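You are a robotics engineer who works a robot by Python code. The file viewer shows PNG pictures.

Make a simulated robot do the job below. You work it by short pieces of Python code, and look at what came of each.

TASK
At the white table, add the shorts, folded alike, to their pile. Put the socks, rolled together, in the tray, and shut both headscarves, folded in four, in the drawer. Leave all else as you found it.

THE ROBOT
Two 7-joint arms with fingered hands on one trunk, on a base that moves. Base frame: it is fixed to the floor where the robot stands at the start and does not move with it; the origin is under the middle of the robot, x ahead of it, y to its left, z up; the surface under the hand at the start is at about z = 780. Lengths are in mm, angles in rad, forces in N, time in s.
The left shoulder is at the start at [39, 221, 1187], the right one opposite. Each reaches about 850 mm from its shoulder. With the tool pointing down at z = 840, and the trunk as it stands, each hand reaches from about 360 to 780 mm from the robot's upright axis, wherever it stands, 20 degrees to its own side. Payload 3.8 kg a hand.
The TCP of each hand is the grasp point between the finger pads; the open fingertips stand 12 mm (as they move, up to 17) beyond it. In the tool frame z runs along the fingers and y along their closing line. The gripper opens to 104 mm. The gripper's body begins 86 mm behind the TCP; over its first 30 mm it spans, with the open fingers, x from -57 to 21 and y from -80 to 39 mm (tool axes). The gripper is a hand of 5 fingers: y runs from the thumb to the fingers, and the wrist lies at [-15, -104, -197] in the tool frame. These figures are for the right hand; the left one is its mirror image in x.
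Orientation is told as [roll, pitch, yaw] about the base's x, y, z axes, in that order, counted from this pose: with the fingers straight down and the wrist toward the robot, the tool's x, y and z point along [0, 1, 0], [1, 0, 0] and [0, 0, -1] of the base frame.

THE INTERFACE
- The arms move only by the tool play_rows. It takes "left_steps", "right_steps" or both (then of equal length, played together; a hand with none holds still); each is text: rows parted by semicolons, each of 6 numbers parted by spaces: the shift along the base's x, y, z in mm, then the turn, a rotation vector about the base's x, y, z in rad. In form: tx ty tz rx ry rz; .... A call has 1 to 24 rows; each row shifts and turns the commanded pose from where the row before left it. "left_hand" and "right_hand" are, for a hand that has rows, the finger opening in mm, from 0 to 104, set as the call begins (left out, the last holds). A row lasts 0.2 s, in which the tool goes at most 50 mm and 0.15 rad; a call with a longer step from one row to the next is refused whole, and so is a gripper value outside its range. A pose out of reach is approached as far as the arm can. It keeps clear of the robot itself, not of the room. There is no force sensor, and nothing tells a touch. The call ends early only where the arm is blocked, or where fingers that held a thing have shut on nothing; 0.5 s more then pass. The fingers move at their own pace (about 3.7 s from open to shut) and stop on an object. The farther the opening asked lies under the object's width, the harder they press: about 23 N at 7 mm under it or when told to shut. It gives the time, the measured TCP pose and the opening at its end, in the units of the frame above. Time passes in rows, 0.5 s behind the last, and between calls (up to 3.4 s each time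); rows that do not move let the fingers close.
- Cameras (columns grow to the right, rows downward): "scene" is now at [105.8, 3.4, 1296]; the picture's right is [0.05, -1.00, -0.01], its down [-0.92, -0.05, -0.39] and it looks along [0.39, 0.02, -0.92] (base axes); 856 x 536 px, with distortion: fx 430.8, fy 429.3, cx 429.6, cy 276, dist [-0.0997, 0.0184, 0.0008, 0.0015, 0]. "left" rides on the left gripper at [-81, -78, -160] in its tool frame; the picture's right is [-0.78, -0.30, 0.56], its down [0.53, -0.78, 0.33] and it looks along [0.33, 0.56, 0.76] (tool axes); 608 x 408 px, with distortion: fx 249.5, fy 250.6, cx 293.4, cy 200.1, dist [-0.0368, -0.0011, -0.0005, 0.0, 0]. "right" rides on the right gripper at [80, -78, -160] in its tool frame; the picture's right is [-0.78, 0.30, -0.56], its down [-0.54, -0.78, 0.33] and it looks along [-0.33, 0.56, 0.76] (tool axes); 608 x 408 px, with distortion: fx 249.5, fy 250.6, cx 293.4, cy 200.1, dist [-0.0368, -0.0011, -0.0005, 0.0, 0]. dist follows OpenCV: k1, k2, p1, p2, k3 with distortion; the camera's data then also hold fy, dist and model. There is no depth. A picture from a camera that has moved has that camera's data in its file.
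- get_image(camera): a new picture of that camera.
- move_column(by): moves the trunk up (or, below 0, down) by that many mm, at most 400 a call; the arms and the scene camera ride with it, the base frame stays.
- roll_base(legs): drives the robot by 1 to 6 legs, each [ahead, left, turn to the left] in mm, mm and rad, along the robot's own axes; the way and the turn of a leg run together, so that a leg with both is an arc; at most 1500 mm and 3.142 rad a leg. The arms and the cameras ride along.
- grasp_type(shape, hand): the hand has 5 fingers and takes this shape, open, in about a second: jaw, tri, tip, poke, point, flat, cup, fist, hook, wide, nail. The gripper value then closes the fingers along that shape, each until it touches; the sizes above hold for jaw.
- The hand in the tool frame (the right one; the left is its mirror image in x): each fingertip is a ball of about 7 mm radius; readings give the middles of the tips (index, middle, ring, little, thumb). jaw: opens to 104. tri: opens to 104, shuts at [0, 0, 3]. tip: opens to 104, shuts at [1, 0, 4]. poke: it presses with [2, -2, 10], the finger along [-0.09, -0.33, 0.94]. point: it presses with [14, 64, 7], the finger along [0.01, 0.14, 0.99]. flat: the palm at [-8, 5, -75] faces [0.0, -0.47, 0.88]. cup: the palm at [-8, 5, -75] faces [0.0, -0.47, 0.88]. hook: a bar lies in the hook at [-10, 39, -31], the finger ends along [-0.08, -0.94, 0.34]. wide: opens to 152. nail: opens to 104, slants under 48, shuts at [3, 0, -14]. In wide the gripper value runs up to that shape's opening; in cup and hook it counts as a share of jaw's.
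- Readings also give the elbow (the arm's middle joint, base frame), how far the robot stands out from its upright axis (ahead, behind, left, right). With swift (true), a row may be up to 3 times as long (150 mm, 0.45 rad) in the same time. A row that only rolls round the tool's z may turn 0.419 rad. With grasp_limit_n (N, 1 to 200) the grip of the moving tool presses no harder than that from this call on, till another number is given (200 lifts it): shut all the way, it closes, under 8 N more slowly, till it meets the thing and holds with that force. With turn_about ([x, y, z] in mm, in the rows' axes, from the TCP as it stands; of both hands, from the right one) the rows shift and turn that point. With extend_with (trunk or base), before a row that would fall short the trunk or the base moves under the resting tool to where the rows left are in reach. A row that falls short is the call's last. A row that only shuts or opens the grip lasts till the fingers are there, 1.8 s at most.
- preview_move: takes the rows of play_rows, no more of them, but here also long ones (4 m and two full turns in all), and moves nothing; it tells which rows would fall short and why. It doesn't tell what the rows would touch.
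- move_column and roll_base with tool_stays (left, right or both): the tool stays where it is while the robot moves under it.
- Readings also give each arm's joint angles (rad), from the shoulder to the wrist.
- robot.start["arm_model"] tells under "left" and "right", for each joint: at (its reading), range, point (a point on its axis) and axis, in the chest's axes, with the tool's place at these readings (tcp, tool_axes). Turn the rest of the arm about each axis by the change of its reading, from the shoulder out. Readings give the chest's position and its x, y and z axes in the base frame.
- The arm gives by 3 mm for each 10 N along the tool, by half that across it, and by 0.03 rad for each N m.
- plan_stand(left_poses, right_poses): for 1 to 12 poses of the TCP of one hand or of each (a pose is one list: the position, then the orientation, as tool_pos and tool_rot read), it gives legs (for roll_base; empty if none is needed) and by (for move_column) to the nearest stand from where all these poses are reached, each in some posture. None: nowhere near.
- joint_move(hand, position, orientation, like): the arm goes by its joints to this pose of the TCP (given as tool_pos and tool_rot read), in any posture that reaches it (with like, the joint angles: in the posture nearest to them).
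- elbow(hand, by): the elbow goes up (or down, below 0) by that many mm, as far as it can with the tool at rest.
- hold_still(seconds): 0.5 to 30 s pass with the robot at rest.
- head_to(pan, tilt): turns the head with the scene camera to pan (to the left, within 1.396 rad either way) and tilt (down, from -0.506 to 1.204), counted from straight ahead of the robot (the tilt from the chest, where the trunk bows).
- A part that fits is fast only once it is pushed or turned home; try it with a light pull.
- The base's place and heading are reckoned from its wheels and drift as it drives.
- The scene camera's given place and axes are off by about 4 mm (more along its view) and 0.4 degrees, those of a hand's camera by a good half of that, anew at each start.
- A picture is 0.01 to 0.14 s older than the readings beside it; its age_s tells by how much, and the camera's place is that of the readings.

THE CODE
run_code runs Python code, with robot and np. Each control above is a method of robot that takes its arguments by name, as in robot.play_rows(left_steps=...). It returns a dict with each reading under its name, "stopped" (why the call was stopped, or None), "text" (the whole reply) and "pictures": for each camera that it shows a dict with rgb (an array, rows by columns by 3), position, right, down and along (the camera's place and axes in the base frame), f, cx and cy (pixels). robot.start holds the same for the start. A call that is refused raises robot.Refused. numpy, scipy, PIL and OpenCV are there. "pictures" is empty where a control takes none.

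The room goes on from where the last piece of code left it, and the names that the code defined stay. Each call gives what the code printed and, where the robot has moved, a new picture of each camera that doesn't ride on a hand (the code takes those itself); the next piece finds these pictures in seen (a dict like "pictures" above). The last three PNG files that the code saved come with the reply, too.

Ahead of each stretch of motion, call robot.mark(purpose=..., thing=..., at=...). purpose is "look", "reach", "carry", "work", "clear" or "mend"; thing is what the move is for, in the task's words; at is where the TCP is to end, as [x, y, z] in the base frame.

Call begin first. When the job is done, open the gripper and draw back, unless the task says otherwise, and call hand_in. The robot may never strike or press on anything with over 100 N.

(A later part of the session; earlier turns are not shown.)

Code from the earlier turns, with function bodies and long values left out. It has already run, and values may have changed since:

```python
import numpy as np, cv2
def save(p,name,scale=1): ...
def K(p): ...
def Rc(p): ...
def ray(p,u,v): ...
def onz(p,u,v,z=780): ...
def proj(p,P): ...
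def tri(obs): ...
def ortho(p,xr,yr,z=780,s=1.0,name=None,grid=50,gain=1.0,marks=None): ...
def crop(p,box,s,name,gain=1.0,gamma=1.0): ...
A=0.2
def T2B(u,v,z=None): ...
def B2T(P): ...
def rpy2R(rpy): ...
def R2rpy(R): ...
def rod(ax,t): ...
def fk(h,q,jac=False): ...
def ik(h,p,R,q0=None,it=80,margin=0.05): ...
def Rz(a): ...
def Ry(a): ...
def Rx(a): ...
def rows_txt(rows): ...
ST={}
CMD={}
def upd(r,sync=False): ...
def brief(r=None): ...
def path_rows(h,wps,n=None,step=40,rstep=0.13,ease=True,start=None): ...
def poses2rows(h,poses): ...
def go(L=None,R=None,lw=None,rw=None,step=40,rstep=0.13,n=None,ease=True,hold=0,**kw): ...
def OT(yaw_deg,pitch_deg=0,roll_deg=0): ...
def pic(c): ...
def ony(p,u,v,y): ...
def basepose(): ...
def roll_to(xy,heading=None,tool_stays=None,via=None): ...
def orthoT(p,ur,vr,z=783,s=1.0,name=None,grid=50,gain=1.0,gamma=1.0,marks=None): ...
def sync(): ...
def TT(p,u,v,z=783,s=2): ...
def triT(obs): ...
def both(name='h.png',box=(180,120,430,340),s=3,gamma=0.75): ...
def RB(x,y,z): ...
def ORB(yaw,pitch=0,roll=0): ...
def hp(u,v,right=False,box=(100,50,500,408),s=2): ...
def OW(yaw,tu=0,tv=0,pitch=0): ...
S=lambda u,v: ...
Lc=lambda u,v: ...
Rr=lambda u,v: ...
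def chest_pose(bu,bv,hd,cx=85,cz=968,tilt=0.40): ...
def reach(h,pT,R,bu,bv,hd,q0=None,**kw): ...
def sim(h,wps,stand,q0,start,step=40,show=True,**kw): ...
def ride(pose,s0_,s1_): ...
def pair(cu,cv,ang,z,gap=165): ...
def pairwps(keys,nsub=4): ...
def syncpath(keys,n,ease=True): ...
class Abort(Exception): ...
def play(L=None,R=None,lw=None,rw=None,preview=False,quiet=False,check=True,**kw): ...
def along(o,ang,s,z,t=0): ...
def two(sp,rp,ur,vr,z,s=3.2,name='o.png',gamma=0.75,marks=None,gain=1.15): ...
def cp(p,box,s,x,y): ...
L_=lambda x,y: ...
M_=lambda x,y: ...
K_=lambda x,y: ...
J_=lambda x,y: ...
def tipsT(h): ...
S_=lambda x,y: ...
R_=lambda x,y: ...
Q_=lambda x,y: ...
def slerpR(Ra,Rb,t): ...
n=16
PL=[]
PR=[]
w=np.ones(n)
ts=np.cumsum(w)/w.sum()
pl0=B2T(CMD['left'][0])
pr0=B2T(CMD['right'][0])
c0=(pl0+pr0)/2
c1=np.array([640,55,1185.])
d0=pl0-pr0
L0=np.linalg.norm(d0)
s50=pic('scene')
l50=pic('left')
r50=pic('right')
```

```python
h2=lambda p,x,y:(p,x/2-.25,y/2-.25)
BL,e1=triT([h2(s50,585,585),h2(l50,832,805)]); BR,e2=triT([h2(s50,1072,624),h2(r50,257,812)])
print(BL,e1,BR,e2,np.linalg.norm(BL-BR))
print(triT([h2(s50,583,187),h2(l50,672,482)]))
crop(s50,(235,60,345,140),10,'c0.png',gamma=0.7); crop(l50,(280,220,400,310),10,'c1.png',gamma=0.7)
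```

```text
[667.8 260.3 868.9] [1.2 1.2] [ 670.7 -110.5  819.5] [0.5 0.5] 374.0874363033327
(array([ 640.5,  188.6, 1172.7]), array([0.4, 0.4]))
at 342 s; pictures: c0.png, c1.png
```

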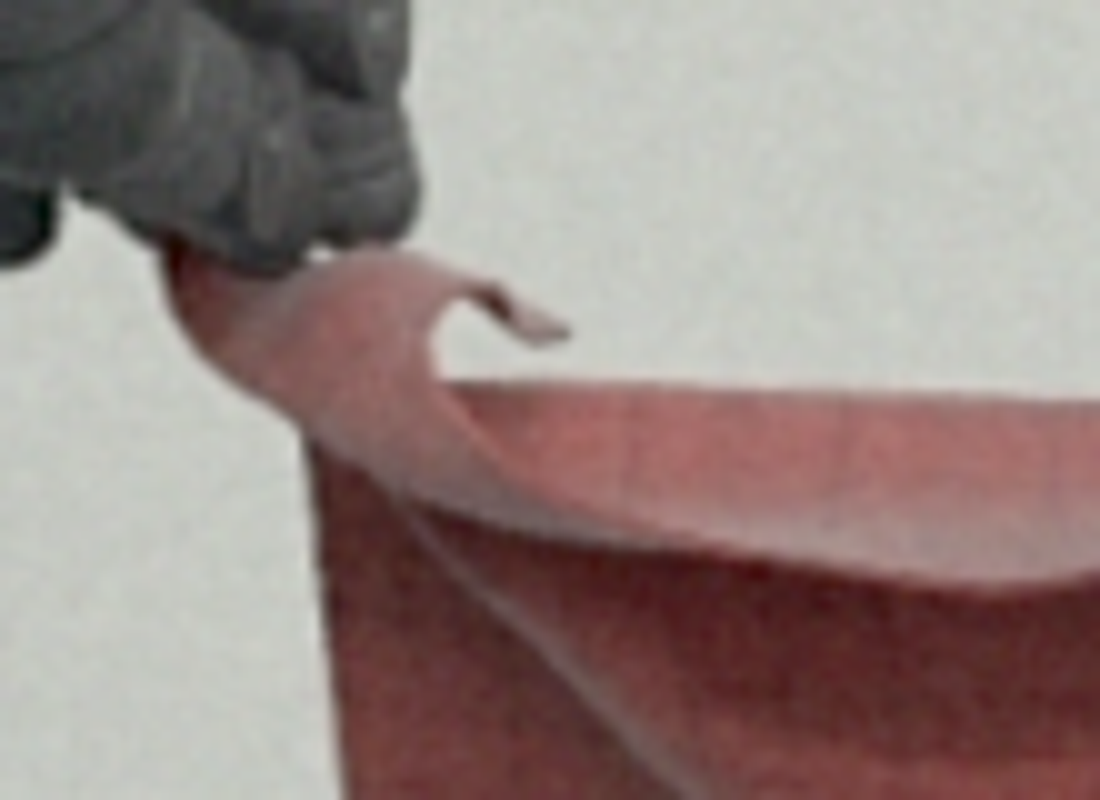

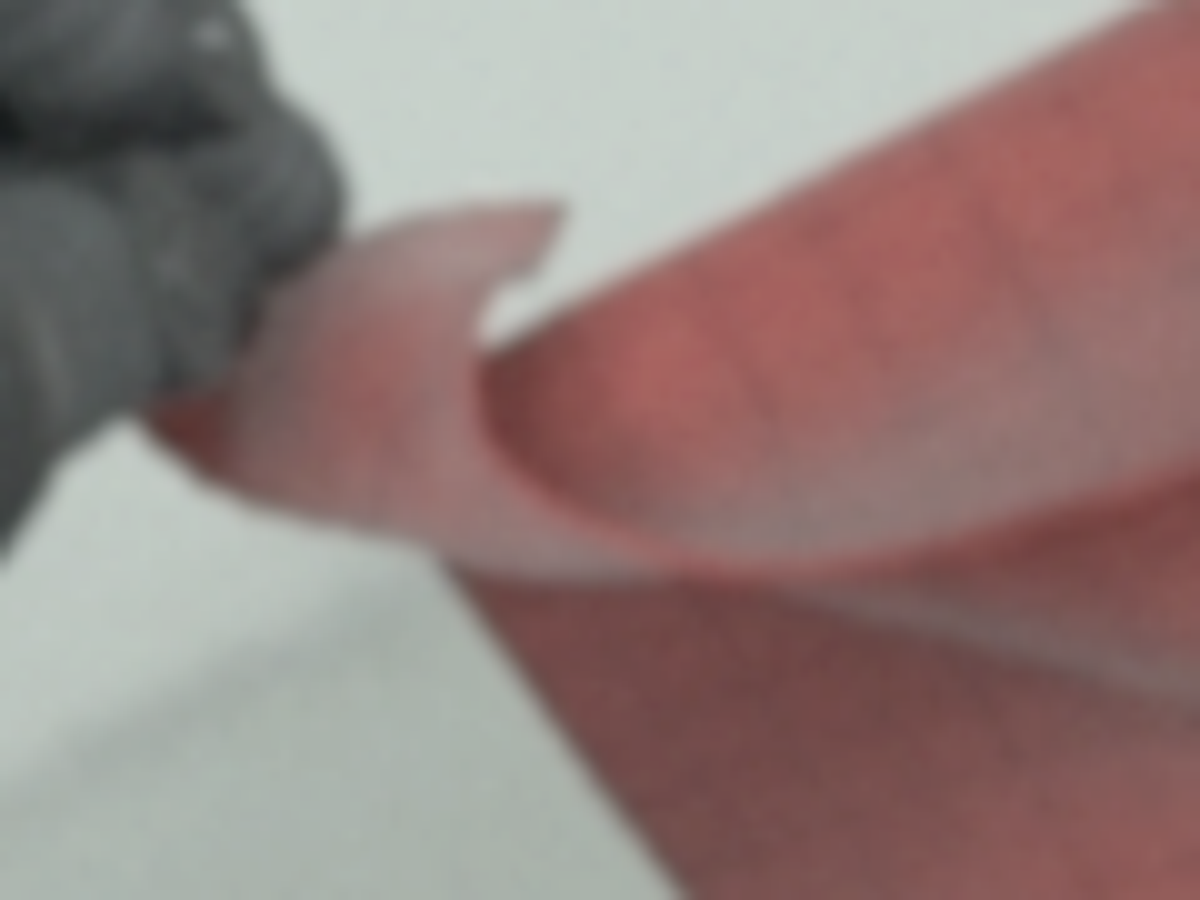

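```python
robot.mark(purpose='carry',thing='red headscarf',at=T2B(785,95,795).round(0).tolist())
roll_to(T2B(-90,255,0)[:2],heading=A)
print(B2T(CMD['left'][0]),B2T(CMD['right'][0]))
vl,vr=410,92
wl=[(T2B(405,vl,1130),OT(0,20,0)),(T2B(615,vl,915),OT(0,0,0))]
wr=[(T2B(410,vr,1175),OT(0,20,0)),(T2B(640,vr,940),OT(0,0,0))]
go(L=wl,R=wr,step=28,preview=True)
s51=pic('scene')
```

```text
left pos [ 370.4  493.4 1184.9] T [ 461.   410.  1184.9] rot [0.002, -0.607, 0.197] w 0.0 err [ 5.4 -7.7 -0.1] elbow [30.0, 664.8, 1063.9]
right pos [ 432.9  178.5 1183.7] T [ 459.7   88.9 1183.7] rot [0.001, -0.611, 0.196] w 0.0 err [ 2.4 -9.4 -1.3] elbow [175.9, -118.0, 1074.1]
t 344.1 base [-138.1, 234.9, 0.2] chest [-134.3, 233.2, 1189.1] stopped None
[ 457.31462305  418.57555623 1185.        ] [ 459.23461153   98.58131621 1185.        ]
every row is in reach
at 344 s; pictures: scene
```

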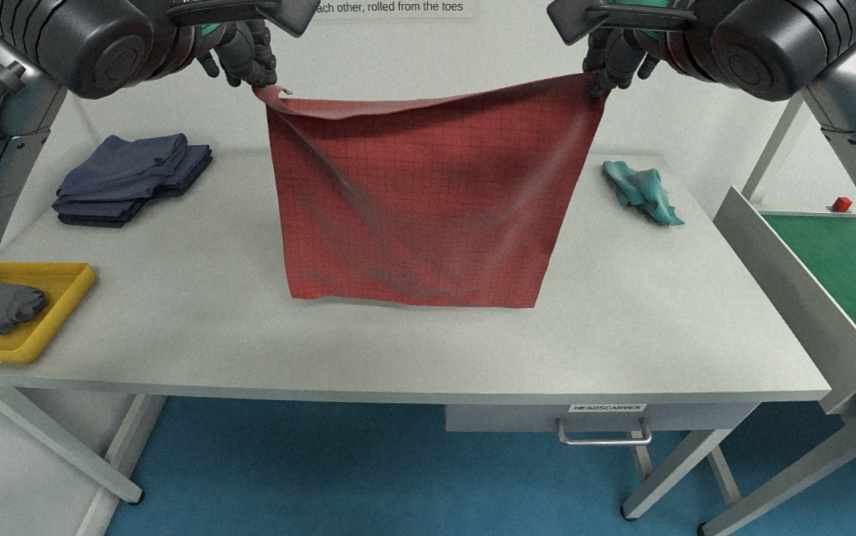

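```python
upd(robot.get_image(camera='scene')); brief(); sync()
vl,vr=416,97
wl=[(T2B(405,vl,1132),OT(0,20,0)),(T2B(615,vl,915),OT(0,0,0))]
wr=[(T2B(410,vr,1175),OT(0,20,0)),(T2B(640,vr,940),OT(0,0,0))]
go(L=wl,R=wr,step=24)
s52=pic('scene'); save(s52,'s.png',2)
```

```text
left pos [ 370.4  493.4 1184.9] T [ 461.   410.  1184.9] rot [0.002, -0.607, 0.197] w 0.0 err [ 5.4 -7.7 -0.1] elbow [30.0, 664.8, 1063.9]
right pos [ 432.9  178.5 1183.7] T [ 459.7   88.9 1183.7] rot [0.001, -0.611, 0.196] w 0.0 err [ 2.4 -9.4 -1.3] elbow [175.9, -118.0, 1074.1]
t 344.1 base [-138.1, 234.9, 0.2] chest [-134.3, 233.2, 1189.1] stopped None
left pos [518.9 531.4 916. ] T [614.1 417.7 916. ] rot [-0.002, 0.002, 0.196] w 0.0 err [-1.2  1.5  1. ] elbow [94.0, 576.8, 1053.0]
right pos [606.2 223.8 940.5] T [638.6  98.9 940.5] rot [0.002, 0.0, 0.202] w 0.0 err [-1.8  1.6  0.5] elbow [221.9, 31.1, 1088.1]
t 350.7 base [-138.4, 235.2, 0.2] chest [-136.5, 234.2, 1189.3] stopped None
at 351 s; pictures: scene, s.png
```

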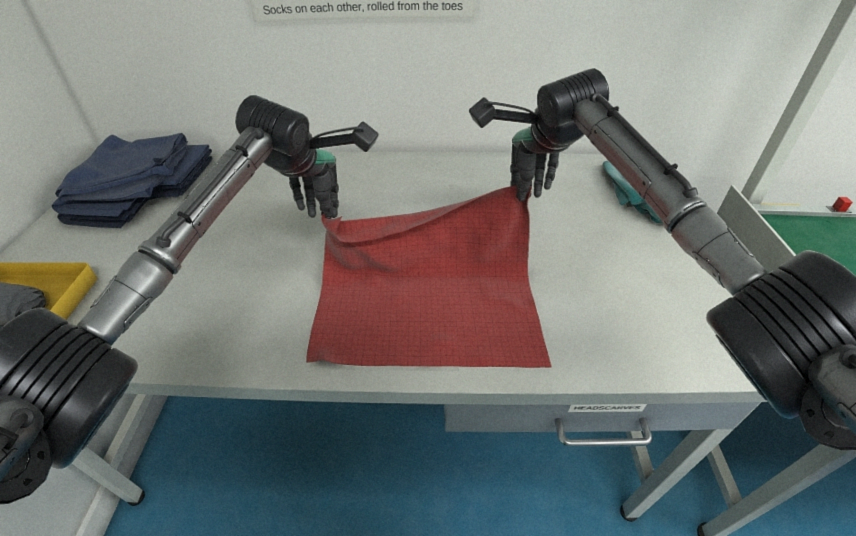

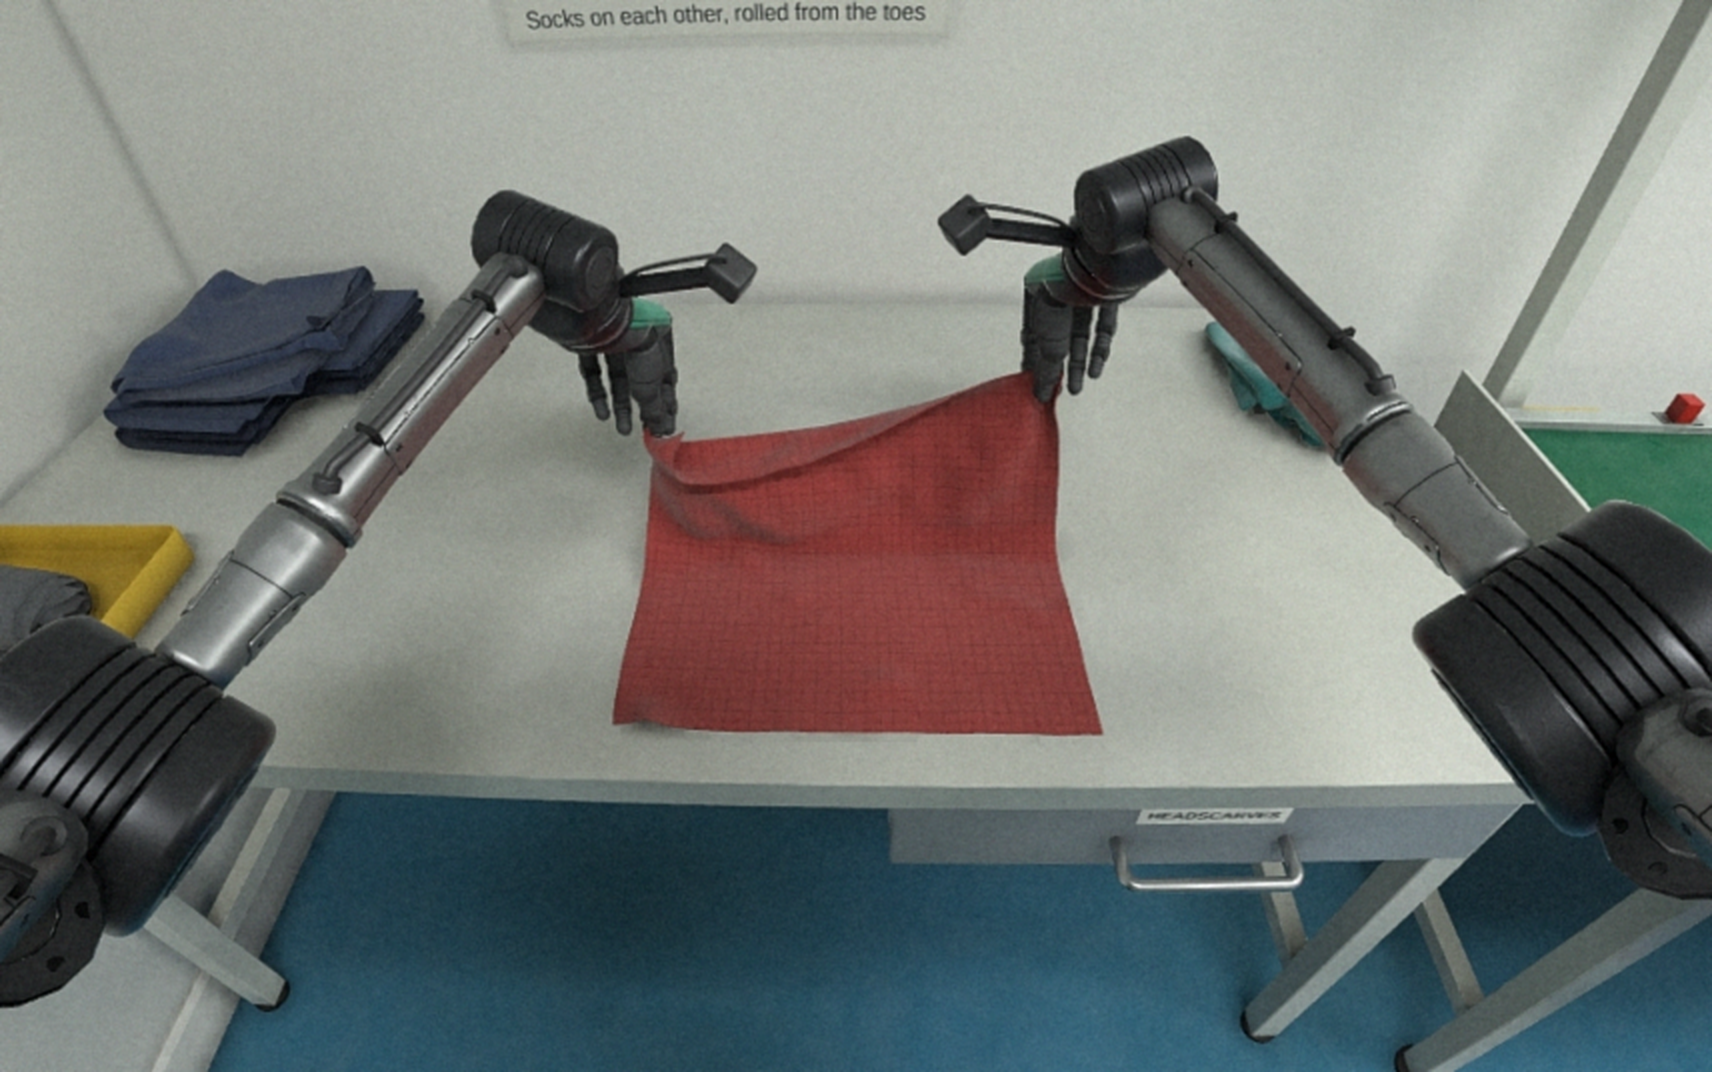

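```python
print(TT(s52,613,723,782),TT(s52,1102,735,782))
roll_to(T2B(112,255,0)[:2],heading=A,tool_stays='both')
s53=pic('scene'); save(s53,'s.png',2)
```

```text
[424. 439. 782.] [410.  70. 782.]
left pos [518.  529.4 916.3] T [612.9 415.9 916.3] rot [0.002, -0.002, 0.199] w 0.0 err [-2.1 -0.5  1.3] elbow [157.0, 697.9, 1001.2]
right pos [604.4 221.7 940.5] T [636.4  97.2 940.5] rot [0.0, 0.003, 0.197] w 0.0 err [-3.6 -0.5  0.5] elbow [342.0, -72.9, 1018.1]
t 355.8 base [57.8, 268.4, 0.193] chest [59.9, 268.9, 1189.1] stopped None
at 356 s; pictures: scene, s.png
```

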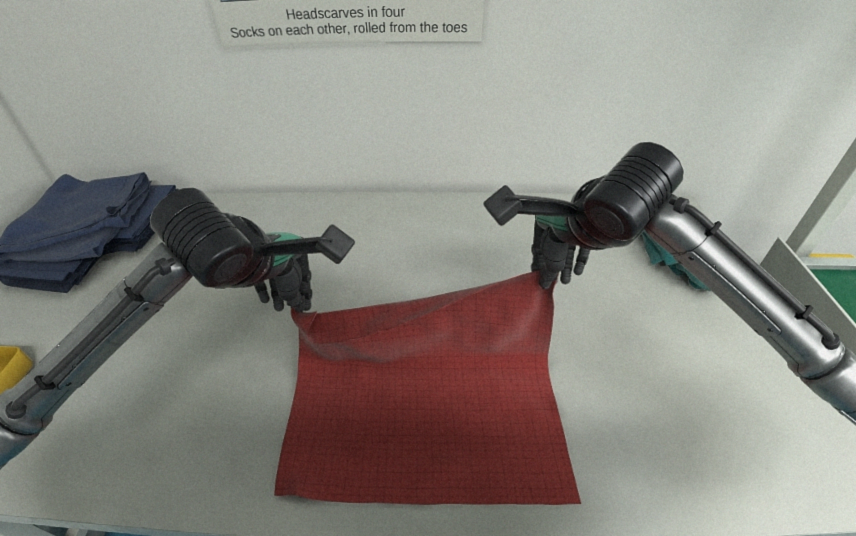

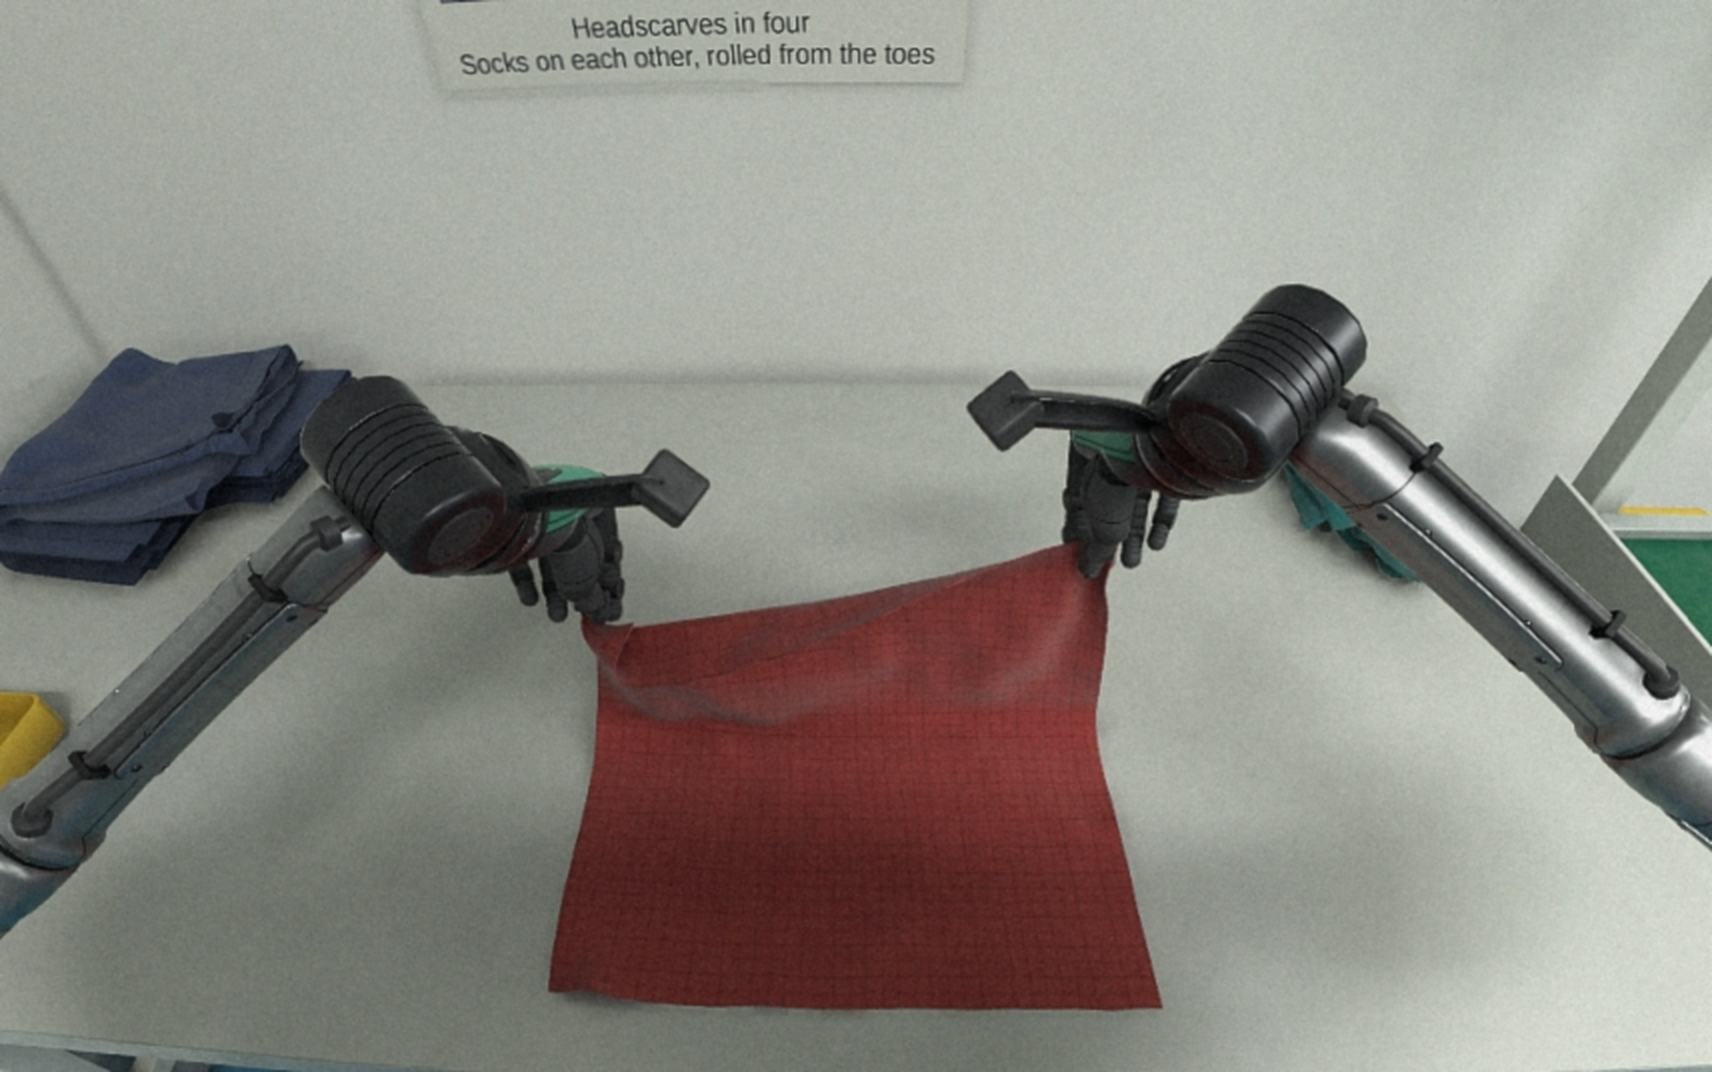

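```python
print(TT(s53,549,992,782),TT(s53,1162,1008,782))
sync()
wl=[(T2B(690,417,850),OT(0,0,0)),(T2B(748,420,803),OT(0,0,0))]
wr=[(T2B(712,96,870),OT(0,0,0)),(T2B(768,96,812),OT(0,-5,0))]
go(L=wl,R=wr,step=24)
s54=pic('scene'); crop(s54,(240,220,620,520),4,'s.png',gamma=0.75)
l54,r54=both('h.png',box=(150,130,460,408),s=2)
```

```text
[423. 437. 782.] [410.  67. 782.]
left pos [649.1 560.1 803.2] T [747.4 420.  803.2] rot [0.002, -0.003, 0.201] w 0.0 err [-0.5 -0.1  0.2] elbow [224.1, 636.1, 991.9]
right pos [732.9 246.9 811.9] T [767.3  96.4 811.9] rot [0.002, 0.086, 0.204] w 0.0 err [-0.7  0.2 -0.1] elbow [379.2, 28.0, 1019.0]
t 358.5 base [57.6, 268.4, 0.193] chest [59.0, 268.6, 1189.2] stopped None
at 360 s; pictures: scene, s.png, h.png
```

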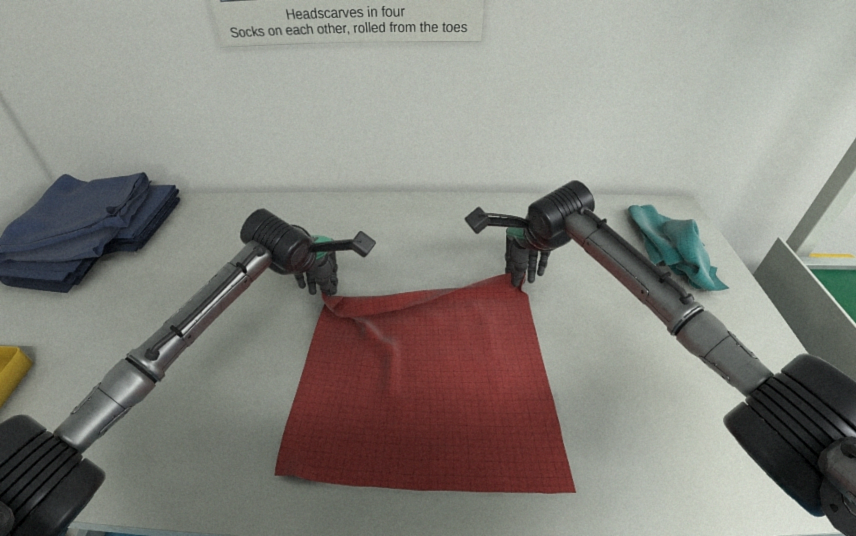

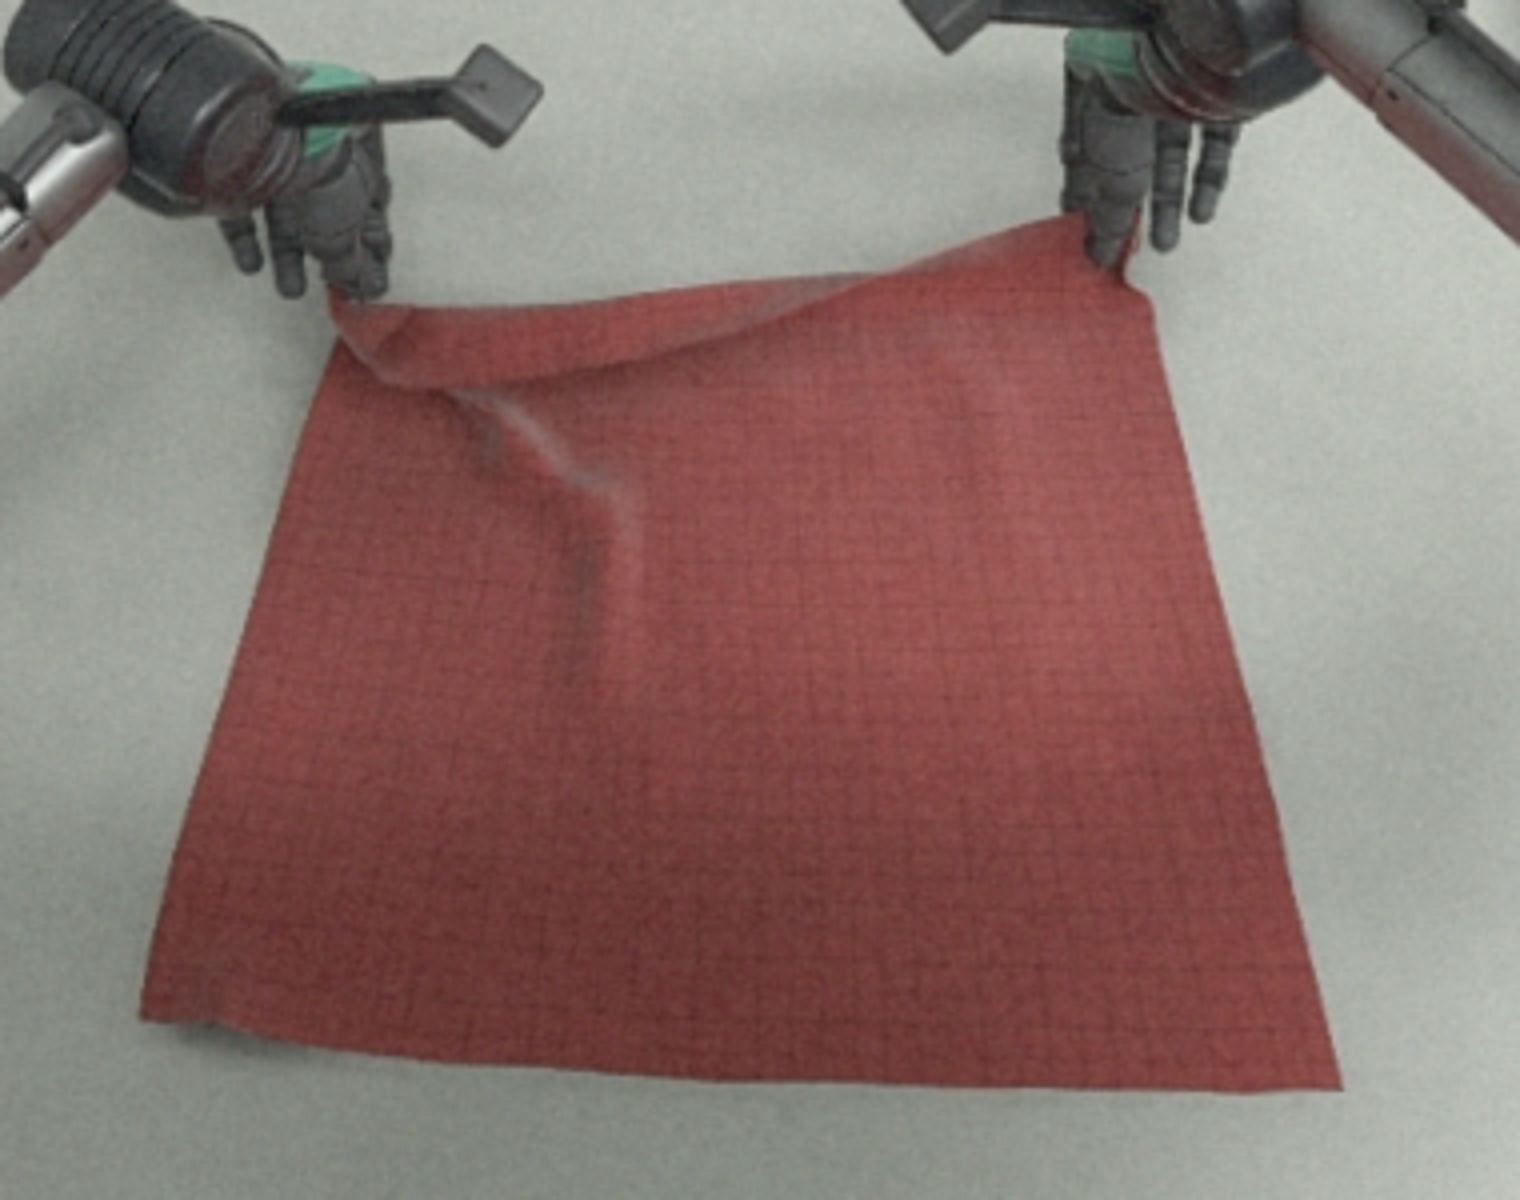

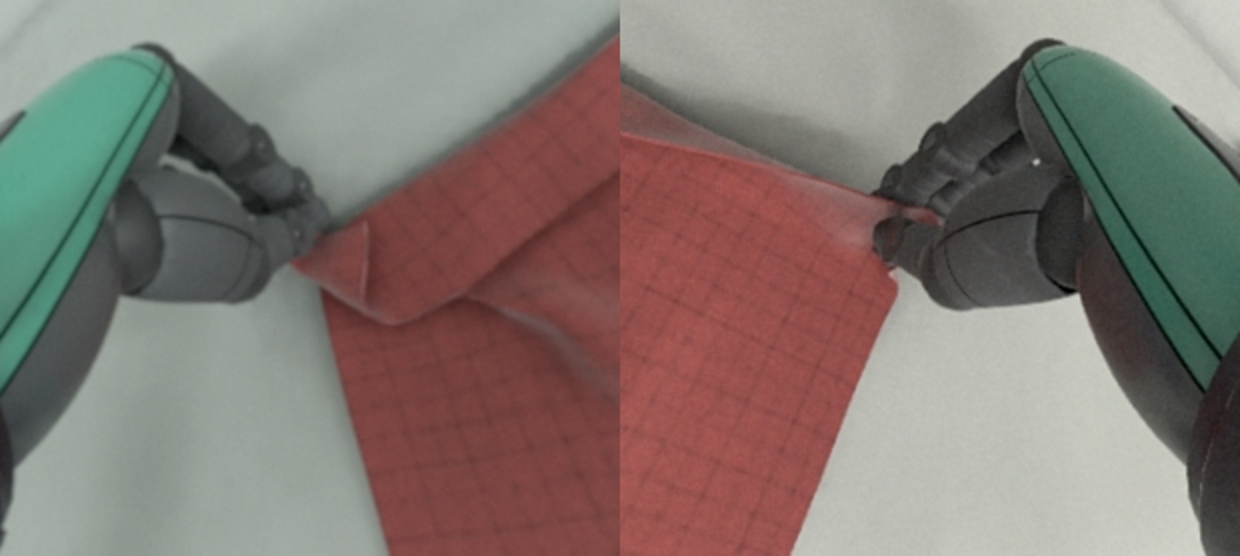

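```python
robot.mark(purpose='clear',thing='red headscarf',at=T2B(765,432,850).round(0).tolist())
go(L=[(T2B(758,422,806),OT(0,0,0))],lw=26,n=3,hold=2,quiet=True)
go(L=[(T2B(765,432,850),OT(0,0,0))],n=4)
s55=pic('scene'); crop(s55,(280,250,440,380),8,'s.png',gamma=0.75)
l55=pic('left'); crop(l55,(220,150,460,380),4.5,'c0.png',gamma=0.75)
```

```text
left pos [663.4 574.8 850.3] T [764.4 431.5 850.3] rot [0.0, -0.003, 0.202] w 26.2 err [-0.5 -0.6  0.3] elbow [238.0, 641.0, 1007.9]
right pos [732.9 246.7 811.9] T [767.3  96.2 811.9] rot [0.002, 0.084, 0.204] w 0.0 err [-0.7  0.  -0.1] elbow [379.1, 27.1, 1017.9]
t 362.9 base [57.6, 268.4, 0.193] chest [59.2, 268.6, 1189.2] stopped None
at 363 s; pictures: scene, s.png, c0.png
```

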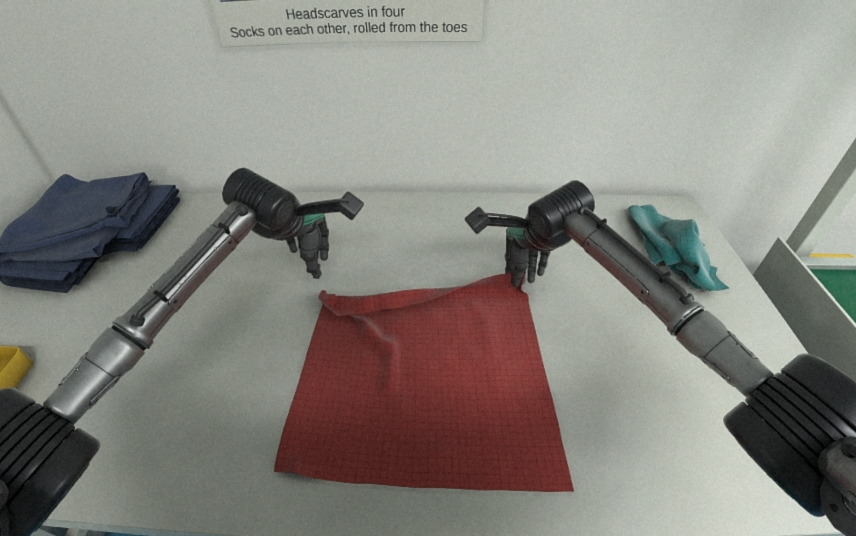

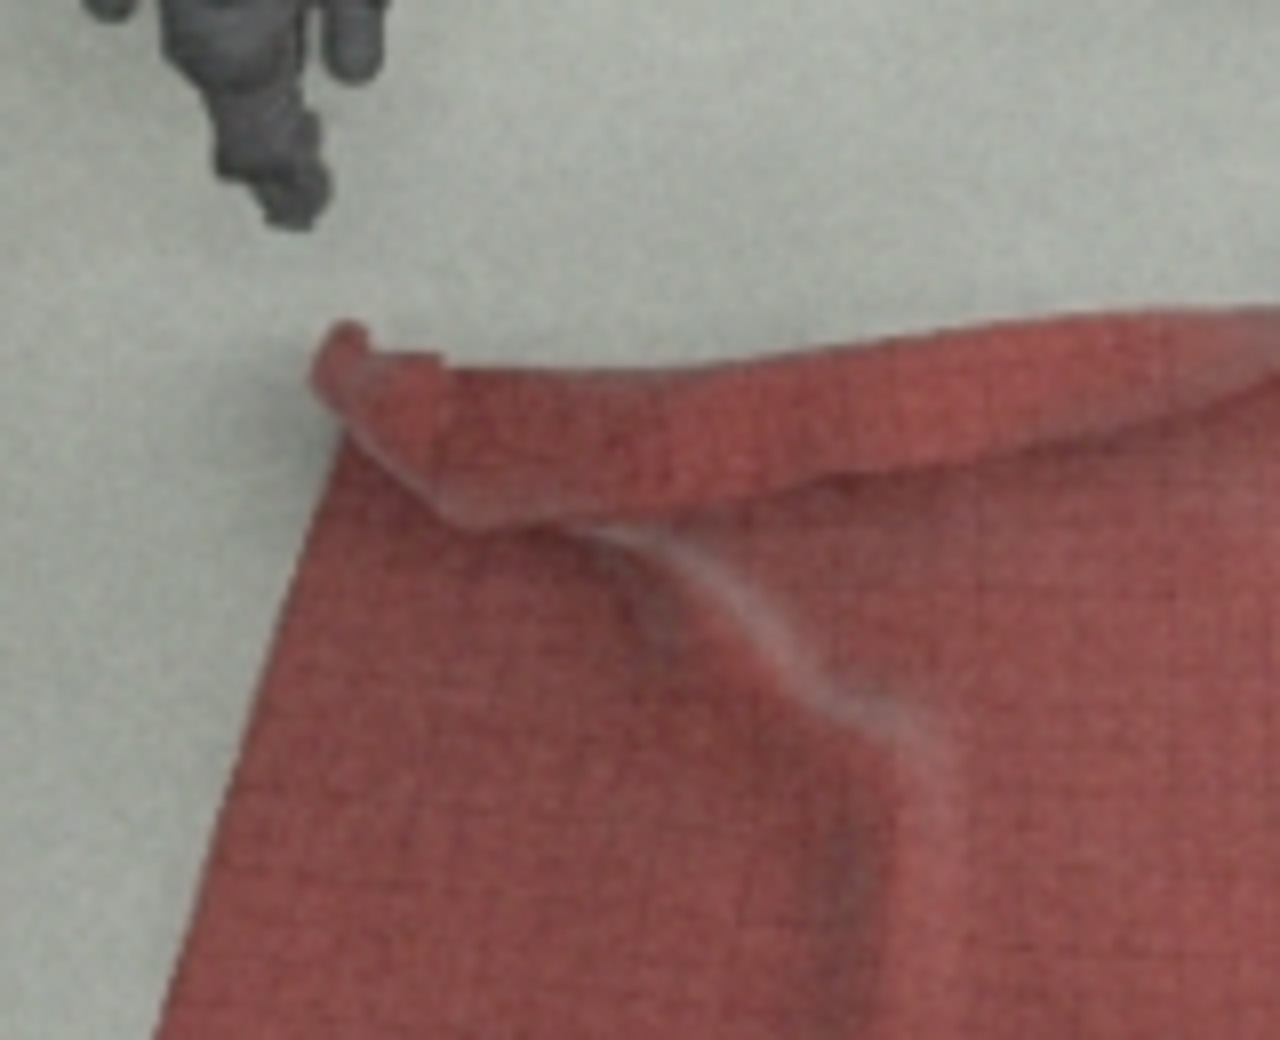

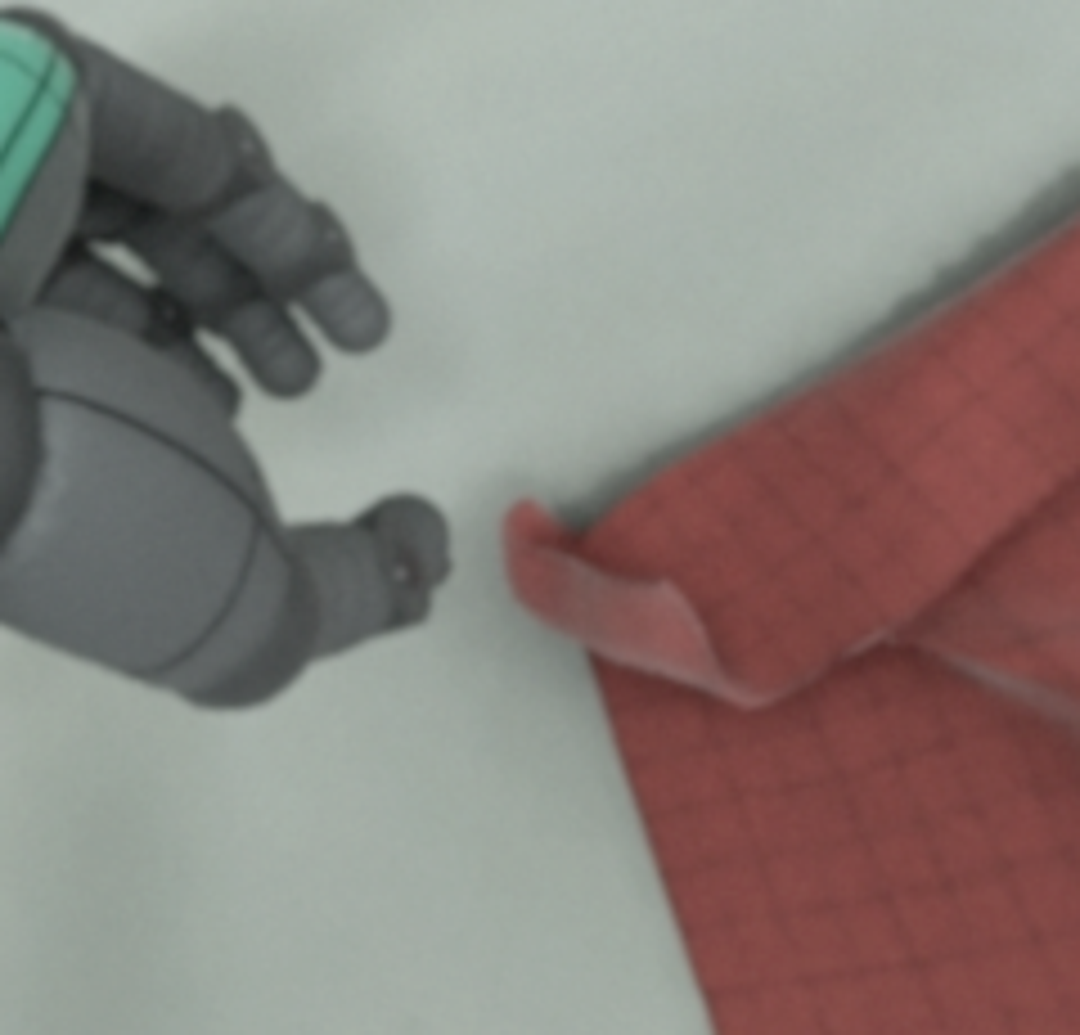

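```python
S_=lambda x,y:cp(s55,(280,250),8,x,y); Q_=lambda x,y:cp(l55,(220,150),4.5,x,y)
print('tip',triT([S_(443,355),Q_(667,580)]))
print('base near',triT([S_(475,528),Q_(752,705)]))
print('knob',triT([S_(345,322),Q_(525,502)]))
print('left bend',triT([S_(312,380),Q_(512,585)]))
print('saddle',triT([S_(372,357),Q_(560,548)]))
```

```text
tip (array([727.2, 398.9, 821.3]), array([0.5, 0.5]))
base near (array([708.7, 398.5, 789.9]), array([4.7, 4.7]))
knob (array([757.4, 425.8, 799.9]), array([1.4, 1.4]))
left bend (array([744.7, 433.8, 796.2]), array([1., 1.]))
saddle (array([745.1, 419.7, 802.5]), array([0.7, 0.7]))
at 363 s; pictures: none, as the robot has not moved
```

```python
robot.mark(purpose='reach',thing='red headscarf',at=T2B(727,404,810).round(0).tolist())
O1=OT(-47,0,25)
go(L=[(T2B(725,398,842),O1),(T2B(727,404,810),O1)],lw=22,step=16)
s56=pic('scene'); crop(s56,(280,250,440,380),6,'s.png',gamma=0.75)
l56=pic('left'); crop(l56,(220,150,420,330),5,'c0.png',gamma=0.75)
print(tipsT('left'))
```

```text
left pos [631.4 540.  810.7] T [726.1 403.8 810.7] rot [0.44, 0.0, -0.621] w 24.1 err [-0.8 -0.4  0.7] elbow [204.0, 675.2, 1009.0]
right pos [732.9 246.7 811.9] T [767.3  96.2 811.9] rot [0.002, 0.084, 0.204] w 0.0 err [-0.7  0.  -0.1] elbow [379.0, 27.1, 1018.9]
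t 365.6 base [57.6, 268.4, 0.193] chest [59.0, 268.6, 1189.6] stopped None
[[735.  387.9 804.8]
 [747.2 398.  811.1]
 [757.9 407.  822.9]
 [765.4 411.  840.3]
 [713.3 418.6 808.9]]
at 366 s; pictures: scene, s.png, c0.png
```

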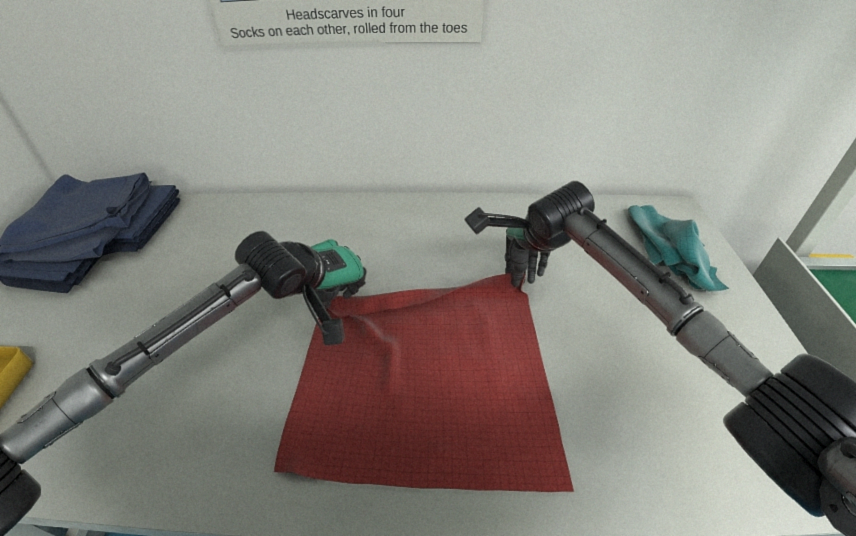

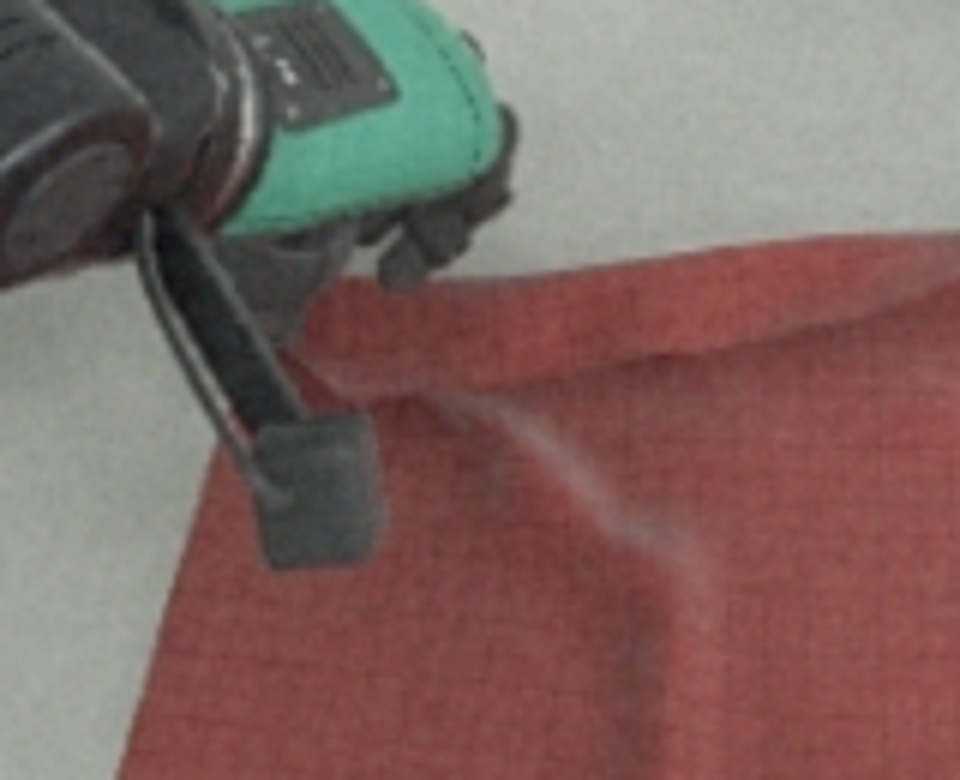

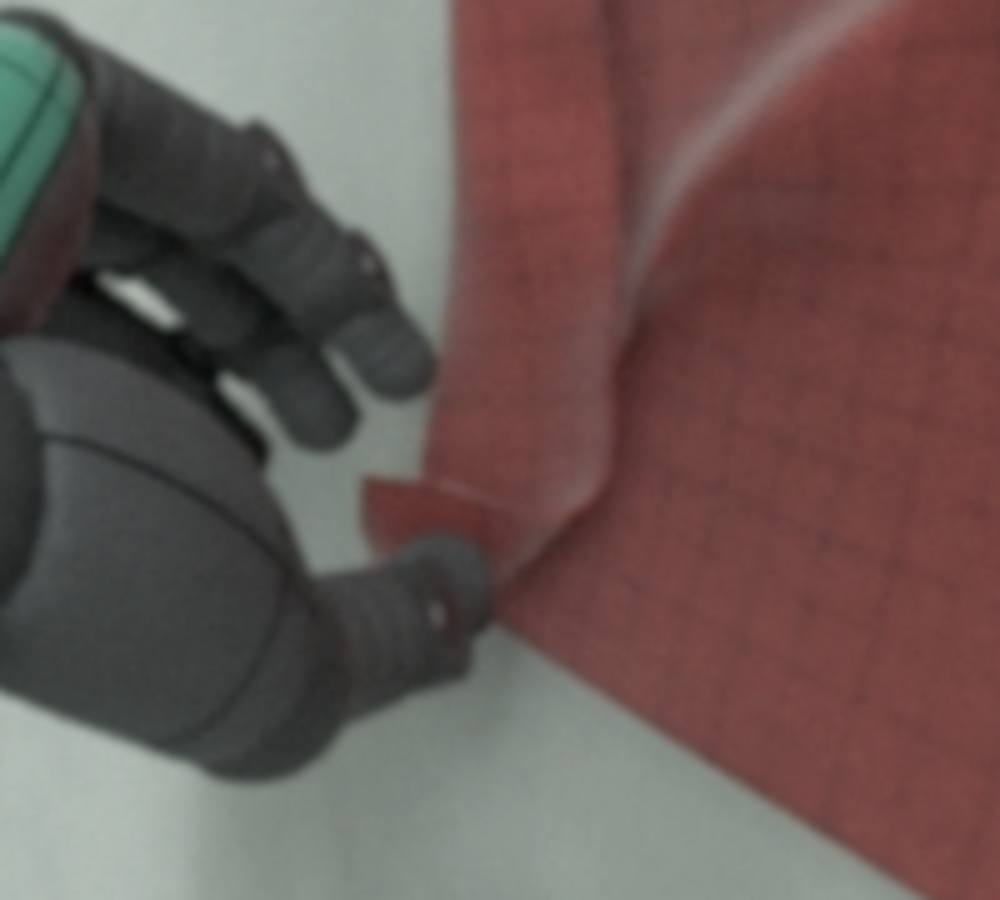

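```python
go(L=[(T2B(727,406,808),O1)],lw=0,n=1,hold=5,quiet=True)
l57=pic('left'); crop(l57,(220,150,420,330),4,'c0.png',gamma=0.75)
robot.mark(purpose='work',thing='red headscarf',at=T2B(785,428,825).round(0).tolist())
go(L=[(T2B(745,418,838),OT(-30,0,5)),(T2B(783,426,826),OT(0,0,-20))],step=16)
s58=pic('scene'); crop(s58,(240,220,620,520),4,'s.png',gamma=0.75)
l58,r58=both('h.png',box=(150,130,460,408),s=2)
```

```text
left pos [682.3 572.5 826.4] T [782.4 425.5 826.4] rot [-0.347, 0.0, 0.196] w 0.0 err [-0.5 -0.6  0.4] elbow [234.9, 645.2, 1009.0]
right pos [733.  246.7 811.8] T [767.4  96.2 811.8] rot [0.002, 0.084, 0.204] w 0.0 err [-0.6  0.  -0.2] elbow [379.0, 27.1, 1018.9]
t 370.2 base [57.6, 268.4, 0.193] chest [59.2, 268.6, 1189.6] stopped None
at 370 s; pictures: scene, c0.png, s.png, h.png
```

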